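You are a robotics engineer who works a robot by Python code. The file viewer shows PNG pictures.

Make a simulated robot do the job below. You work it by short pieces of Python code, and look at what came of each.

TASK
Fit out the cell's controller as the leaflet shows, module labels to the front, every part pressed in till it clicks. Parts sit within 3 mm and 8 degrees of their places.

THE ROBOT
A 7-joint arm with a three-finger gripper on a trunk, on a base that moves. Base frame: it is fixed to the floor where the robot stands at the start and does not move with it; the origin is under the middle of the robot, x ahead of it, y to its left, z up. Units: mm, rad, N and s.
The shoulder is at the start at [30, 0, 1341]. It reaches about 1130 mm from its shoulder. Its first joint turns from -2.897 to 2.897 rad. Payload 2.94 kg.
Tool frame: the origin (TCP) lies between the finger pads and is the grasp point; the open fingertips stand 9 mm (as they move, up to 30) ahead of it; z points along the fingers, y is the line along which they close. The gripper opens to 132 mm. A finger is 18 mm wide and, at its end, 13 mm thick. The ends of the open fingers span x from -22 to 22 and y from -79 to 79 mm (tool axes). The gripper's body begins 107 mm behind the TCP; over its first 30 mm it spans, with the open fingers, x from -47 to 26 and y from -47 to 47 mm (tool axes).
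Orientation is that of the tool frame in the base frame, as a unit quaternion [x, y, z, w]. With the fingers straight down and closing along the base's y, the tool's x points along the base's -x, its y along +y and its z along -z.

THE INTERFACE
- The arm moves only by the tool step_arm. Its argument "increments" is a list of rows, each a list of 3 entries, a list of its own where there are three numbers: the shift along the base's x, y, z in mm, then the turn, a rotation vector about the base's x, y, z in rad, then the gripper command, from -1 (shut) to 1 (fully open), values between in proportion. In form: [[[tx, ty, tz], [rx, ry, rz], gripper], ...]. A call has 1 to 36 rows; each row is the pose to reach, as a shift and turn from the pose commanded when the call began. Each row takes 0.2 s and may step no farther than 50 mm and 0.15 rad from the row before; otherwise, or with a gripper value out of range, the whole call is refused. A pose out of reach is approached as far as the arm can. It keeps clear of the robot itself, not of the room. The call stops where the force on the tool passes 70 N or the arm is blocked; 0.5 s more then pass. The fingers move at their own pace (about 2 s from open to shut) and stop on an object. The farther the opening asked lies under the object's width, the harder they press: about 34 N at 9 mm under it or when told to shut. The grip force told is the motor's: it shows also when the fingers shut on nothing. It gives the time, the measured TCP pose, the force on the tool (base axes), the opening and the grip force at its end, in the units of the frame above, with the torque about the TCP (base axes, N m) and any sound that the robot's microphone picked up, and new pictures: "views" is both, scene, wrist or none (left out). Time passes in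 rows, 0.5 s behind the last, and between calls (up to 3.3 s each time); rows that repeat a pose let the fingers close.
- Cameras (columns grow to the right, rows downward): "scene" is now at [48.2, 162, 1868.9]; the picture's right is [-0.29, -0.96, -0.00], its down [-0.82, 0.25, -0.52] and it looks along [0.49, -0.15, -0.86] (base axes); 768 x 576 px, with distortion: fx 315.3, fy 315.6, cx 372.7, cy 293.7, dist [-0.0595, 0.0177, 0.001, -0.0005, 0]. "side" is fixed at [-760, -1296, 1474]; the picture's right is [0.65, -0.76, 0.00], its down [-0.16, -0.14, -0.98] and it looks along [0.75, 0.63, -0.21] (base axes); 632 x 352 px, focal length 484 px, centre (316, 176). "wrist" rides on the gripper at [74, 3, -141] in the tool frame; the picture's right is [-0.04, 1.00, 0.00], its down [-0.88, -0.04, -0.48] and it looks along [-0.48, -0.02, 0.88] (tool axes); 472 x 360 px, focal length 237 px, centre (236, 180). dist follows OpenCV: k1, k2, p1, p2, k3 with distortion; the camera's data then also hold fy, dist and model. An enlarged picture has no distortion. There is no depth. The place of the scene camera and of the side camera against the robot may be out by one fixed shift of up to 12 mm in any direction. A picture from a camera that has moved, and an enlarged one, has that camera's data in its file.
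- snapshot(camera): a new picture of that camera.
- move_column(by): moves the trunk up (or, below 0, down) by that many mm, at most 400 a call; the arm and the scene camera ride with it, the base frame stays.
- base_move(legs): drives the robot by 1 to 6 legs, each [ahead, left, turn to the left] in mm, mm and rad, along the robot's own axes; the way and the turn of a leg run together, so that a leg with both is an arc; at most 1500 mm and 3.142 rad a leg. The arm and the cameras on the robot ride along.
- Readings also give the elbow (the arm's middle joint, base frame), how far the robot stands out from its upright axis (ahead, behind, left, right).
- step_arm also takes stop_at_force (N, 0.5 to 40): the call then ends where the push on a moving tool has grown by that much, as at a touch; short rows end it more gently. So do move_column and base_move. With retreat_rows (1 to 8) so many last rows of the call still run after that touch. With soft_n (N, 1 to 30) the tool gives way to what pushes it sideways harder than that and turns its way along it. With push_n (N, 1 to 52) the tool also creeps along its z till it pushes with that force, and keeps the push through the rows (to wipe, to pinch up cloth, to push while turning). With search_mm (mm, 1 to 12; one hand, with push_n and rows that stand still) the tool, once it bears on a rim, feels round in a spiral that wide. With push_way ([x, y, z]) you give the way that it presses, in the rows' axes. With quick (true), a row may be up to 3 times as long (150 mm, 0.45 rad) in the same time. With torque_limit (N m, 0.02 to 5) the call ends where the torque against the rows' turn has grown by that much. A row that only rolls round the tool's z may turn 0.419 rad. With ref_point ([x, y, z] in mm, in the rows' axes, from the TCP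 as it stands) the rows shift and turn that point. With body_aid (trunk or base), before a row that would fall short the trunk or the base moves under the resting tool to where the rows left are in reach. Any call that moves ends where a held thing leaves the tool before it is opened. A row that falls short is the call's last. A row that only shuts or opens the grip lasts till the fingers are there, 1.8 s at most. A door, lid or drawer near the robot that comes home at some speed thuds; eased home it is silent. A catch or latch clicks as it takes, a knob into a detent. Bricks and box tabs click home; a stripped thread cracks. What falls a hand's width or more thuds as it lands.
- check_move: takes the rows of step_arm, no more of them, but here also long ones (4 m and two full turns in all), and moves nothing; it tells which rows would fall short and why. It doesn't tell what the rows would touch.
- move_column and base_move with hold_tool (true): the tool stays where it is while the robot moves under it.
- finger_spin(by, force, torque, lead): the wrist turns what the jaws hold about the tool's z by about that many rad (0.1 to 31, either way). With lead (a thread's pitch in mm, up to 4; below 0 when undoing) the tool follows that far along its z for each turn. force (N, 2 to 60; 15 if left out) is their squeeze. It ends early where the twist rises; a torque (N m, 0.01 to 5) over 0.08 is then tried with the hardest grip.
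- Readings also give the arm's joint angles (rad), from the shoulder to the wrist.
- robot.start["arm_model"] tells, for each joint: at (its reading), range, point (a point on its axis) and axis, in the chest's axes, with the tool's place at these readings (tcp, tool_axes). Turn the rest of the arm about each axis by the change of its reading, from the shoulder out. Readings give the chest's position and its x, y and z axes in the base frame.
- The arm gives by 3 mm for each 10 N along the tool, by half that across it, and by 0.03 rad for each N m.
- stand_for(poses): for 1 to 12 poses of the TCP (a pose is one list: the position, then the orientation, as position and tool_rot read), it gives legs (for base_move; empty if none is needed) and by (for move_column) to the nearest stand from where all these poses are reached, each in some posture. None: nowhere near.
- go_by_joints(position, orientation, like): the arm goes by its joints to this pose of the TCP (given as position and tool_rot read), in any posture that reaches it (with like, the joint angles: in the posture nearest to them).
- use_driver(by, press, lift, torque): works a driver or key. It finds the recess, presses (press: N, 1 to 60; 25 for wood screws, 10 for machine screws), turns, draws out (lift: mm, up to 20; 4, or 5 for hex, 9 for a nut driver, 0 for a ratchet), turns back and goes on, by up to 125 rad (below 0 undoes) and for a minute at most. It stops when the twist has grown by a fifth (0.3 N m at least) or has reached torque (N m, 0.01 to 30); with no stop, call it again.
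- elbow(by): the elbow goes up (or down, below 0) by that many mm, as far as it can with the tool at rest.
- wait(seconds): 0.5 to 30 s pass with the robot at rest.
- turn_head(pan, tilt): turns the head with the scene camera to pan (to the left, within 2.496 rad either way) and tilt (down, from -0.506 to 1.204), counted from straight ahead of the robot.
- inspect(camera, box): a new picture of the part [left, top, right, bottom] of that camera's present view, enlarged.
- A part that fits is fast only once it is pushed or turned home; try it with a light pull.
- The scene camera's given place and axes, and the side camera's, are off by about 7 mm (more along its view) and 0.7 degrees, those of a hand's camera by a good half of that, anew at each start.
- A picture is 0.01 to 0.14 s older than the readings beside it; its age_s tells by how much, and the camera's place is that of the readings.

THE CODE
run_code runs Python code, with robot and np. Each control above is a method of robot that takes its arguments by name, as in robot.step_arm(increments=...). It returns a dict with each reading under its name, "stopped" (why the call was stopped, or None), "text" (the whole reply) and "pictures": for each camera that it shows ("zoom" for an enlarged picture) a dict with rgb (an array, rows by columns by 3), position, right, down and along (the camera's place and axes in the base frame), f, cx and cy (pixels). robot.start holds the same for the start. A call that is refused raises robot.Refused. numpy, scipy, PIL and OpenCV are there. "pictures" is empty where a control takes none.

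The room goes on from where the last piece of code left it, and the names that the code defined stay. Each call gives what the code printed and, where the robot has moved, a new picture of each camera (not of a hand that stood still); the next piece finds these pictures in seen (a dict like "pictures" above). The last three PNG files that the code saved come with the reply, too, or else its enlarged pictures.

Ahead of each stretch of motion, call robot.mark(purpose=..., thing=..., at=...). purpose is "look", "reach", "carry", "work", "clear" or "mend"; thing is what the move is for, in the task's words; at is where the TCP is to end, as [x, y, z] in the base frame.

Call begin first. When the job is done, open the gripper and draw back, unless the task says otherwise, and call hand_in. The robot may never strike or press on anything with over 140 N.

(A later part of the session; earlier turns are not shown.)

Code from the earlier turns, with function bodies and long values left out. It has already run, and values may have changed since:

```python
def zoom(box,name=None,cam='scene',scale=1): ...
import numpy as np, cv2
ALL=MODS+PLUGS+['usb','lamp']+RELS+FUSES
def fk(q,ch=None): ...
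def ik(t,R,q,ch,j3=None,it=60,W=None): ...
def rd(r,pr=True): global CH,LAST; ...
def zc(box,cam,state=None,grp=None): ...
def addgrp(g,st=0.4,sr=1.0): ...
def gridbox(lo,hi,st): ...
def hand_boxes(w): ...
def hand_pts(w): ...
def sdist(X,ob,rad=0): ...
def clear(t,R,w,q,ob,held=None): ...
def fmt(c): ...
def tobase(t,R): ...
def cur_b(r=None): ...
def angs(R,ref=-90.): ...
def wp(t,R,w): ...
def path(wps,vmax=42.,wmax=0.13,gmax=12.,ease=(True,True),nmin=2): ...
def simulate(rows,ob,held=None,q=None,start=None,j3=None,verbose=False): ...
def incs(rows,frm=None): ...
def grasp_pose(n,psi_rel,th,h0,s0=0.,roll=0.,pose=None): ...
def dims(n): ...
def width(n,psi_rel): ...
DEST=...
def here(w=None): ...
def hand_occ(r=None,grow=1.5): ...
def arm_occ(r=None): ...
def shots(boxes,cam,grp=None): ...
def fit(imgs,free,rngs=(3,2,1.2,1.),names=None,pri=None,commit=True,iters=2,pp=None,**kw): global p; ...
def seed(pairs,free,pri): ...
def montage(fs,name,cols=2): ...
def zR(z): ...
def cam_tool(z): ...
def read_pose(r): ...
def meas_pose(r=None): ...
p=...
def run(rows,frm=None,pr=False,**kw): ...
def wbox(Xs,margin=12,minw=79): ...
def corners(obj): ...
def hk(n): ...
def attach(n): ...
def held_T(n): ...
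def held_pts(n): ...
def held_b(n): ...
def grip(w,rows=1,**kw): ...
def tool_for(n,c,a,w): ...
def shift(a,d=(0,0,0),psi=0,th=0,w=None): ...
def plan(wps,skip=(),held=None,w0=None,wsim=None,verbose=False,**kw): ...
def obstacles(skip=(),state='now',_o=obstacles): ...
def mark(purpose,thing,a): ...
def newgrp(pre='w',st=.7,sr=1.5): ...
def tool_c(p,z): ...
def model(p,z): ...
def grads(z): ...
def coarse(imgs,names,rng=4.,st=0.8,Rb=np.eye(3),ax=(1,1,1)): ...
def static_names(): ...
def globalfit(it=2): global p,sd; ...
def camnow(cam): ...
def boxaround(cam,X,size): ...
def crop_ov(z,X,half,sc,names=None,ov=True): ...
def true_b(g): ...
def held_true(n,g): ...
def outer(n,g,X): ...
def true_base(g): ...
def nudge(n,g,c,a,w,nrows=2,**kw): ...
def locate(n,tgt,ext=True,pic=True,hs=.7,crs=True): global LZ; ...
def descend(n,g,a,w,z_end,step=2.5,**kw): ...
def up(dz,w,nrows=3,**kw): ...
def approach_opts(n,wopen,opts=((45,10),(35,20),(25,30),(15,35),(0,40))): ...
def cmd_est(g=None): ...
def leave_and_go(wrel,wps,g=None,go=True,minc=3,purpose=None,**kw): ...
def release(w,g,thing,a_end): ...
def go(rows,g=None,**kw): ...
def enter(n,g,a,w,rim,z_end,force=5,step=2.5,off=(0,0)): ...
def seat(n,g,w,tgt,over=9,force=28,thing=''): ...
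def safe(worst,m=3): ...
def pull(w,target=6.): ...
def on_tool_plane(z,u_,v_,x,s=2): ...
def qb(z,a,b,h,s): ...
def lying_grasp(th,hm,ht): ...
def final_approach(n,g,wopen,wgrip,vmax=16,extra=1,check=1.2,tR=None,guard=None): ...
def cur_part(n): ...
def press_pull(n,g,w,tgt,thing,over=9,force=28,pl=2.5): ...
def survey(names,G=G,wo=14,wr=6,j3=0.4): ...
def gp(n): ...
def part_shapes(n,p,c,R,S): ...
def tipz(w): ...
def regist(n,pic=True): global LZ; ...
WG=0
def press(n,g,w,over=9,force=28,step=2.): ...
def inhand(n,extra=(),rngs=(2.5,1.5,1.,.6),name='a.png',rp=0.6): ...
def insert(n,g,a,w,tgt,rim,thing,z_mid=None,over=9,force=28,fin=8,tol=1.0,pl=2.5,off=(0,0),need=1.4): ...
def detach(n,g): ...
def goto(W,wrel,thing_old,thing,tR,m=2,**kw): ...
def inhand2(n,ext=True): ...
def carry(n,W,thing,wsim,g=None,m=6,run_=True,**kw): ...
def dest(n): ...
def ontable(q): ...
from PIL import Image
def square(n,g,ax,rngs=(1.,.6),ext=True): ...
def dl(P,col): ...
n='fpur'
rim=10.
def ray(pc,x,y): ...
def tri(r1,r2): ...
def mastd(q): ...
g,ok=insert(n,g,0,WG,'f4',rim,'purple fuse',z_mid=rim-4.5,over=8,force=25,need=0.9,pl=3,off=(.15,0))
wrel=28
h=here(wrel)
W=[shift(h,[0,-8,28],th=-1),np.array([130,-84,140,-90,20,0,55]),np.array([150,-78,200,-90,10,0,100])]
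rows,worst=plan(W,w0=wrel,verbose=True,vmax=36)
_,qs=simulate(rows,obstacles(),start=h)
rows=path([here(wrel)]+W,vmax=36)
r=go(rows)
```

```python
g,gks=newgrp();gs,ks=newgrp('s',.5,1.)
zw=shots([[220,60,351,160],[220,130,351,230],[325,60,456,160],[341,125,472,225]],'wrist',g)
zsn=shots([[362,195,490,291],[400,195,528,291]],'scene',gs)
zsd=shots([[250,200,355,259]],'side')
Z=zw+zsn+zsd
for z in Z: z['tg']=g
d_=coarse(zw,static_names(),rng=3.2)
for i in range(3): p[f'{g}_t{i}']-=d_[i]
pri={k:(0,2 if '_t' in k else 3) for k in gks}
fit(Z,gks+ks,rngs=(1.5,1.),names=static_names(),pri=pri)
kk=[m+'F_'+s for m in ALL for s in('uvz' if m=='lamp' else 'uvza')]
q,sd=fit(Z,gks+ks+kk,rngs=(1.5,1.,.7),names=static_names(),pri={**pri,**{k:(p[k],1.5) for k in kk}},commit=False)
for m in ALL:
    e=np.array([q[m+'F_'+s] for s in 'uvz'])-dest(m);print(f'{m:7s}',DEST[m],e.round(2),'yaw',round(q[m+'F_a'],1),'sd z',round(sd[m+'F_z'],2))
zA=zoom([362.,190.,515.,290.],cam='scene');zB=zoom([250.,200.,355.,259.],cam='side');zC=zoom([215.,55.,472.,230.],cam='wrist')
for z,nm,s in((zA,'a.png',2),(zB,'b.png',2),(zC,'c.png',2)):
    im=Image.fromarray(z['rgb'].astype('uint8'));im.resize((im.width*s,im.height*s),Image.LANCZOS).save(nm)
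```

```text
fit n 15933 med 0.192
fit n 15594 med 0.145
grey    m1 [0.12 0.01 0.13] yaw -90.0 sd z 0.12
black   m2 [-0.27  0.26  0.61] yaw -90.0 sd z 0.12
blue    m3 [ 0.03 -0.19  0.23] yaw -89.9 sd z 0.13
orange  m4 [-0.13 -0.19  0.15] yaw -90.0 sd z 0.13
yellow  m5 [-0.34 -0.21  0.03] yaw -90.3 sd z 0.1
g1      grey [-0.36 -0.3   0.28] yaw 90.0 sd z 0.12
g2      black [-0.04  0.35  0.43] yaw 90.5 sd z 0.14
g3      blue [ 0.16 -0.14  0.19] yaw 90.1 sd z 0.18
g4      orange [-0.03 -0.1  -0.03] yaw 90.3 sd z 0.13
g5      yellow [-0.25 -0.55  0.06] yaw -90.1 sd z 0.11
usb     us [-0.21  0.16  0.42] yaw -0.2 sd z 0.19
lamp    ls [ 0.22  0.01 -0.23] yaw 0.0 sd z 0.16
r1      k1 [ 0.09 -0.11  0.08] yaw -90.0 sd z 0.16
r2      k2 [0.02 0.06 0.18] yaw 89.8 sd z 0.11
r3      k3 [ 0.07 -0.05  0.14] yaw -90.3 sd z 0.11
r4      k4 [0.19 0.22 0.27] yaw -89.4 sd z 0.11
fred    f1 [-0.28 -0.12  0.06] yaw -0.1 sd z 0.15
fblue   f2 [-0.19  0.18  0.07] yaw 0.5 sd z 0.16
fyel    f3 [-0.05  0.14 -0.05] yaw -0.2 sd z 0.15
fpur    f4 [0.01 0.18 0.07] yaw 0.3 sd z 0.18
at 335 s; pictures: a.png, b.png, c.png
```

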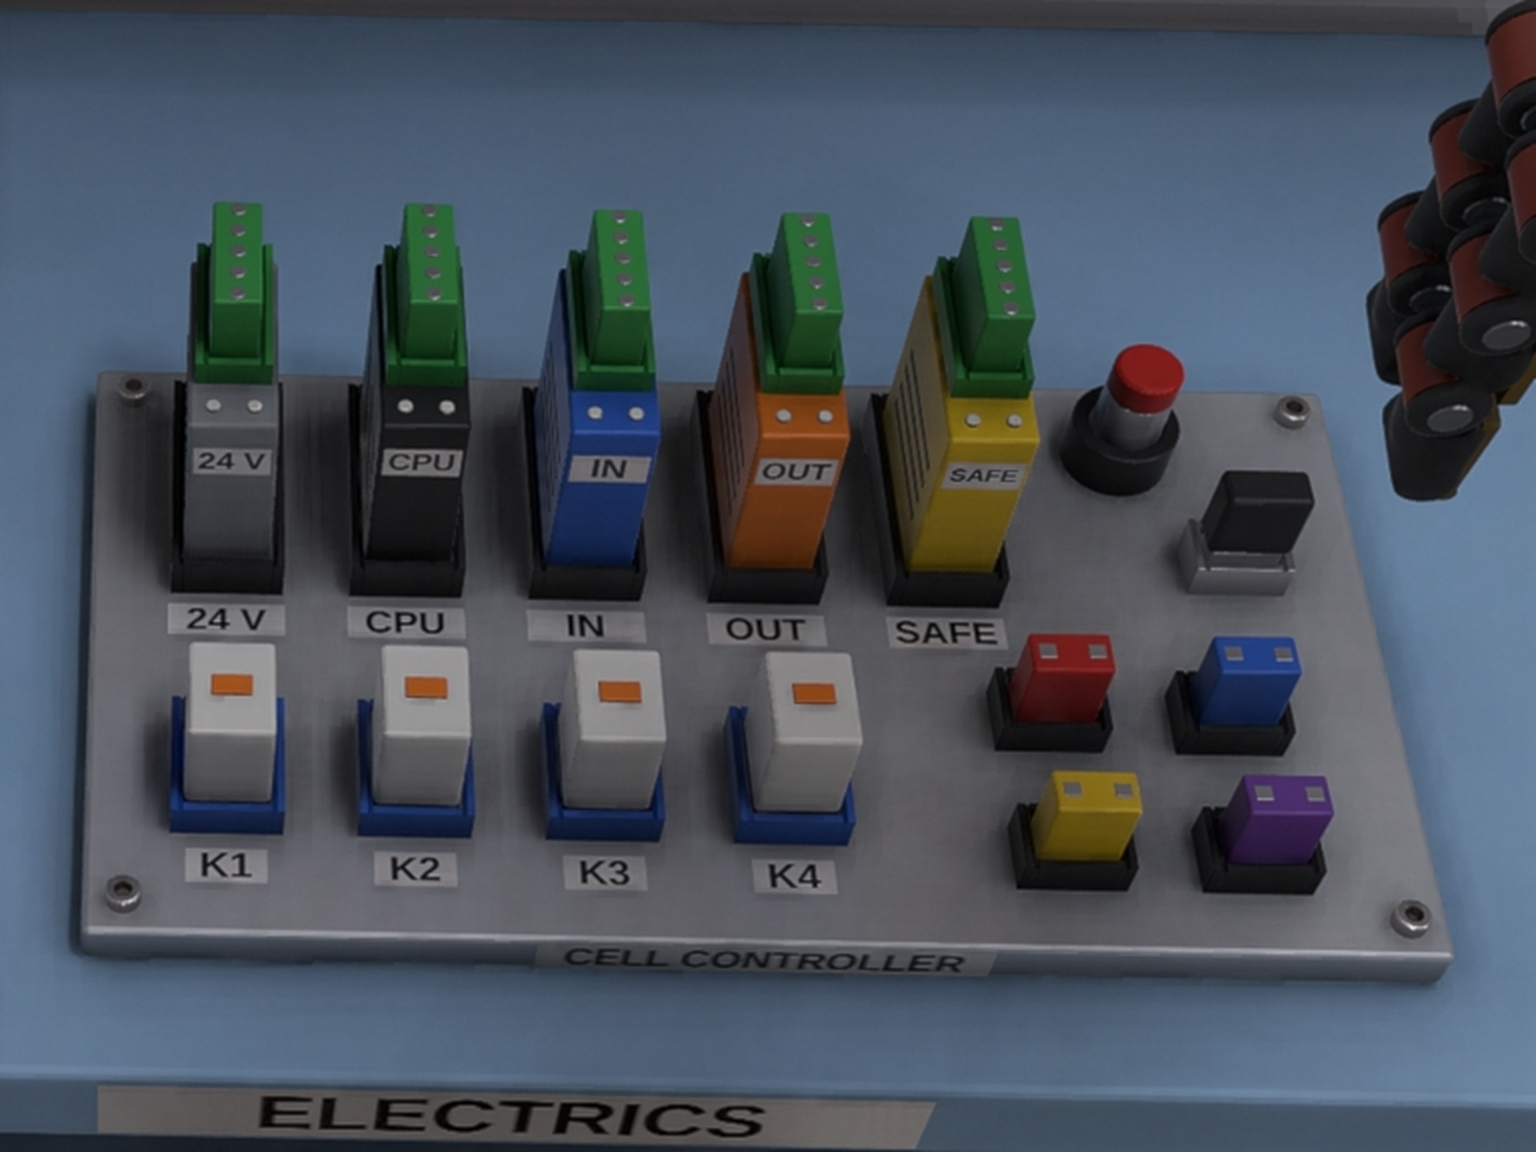

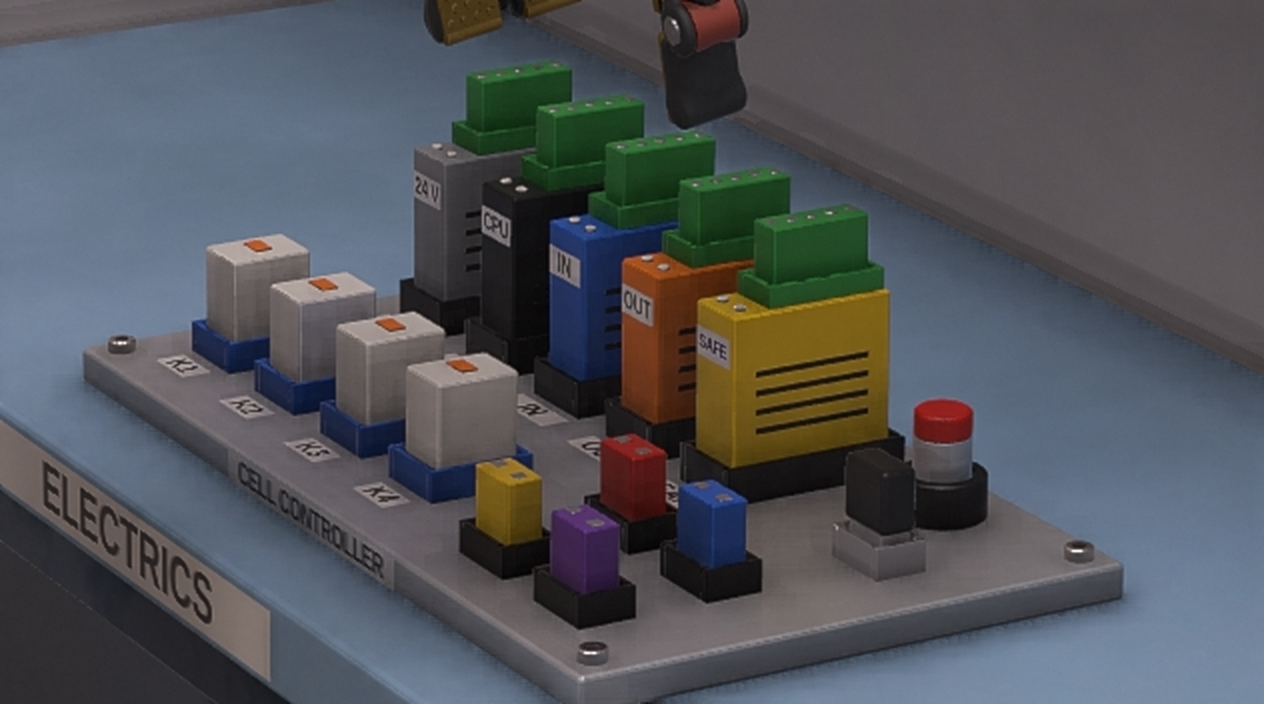

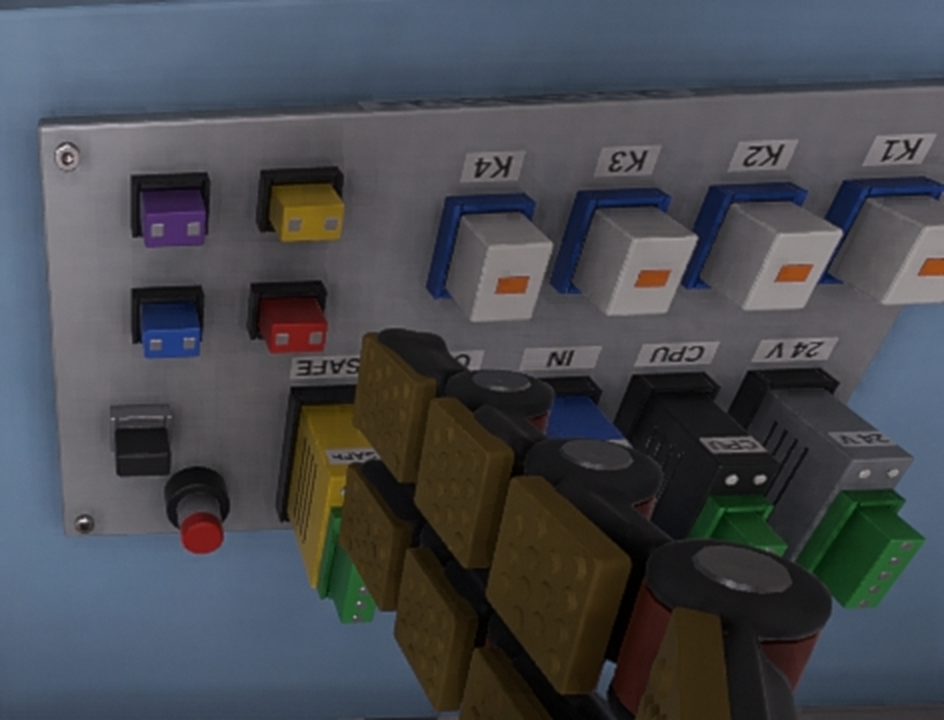

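Request:
hand_in()

```text
Handed in.
```

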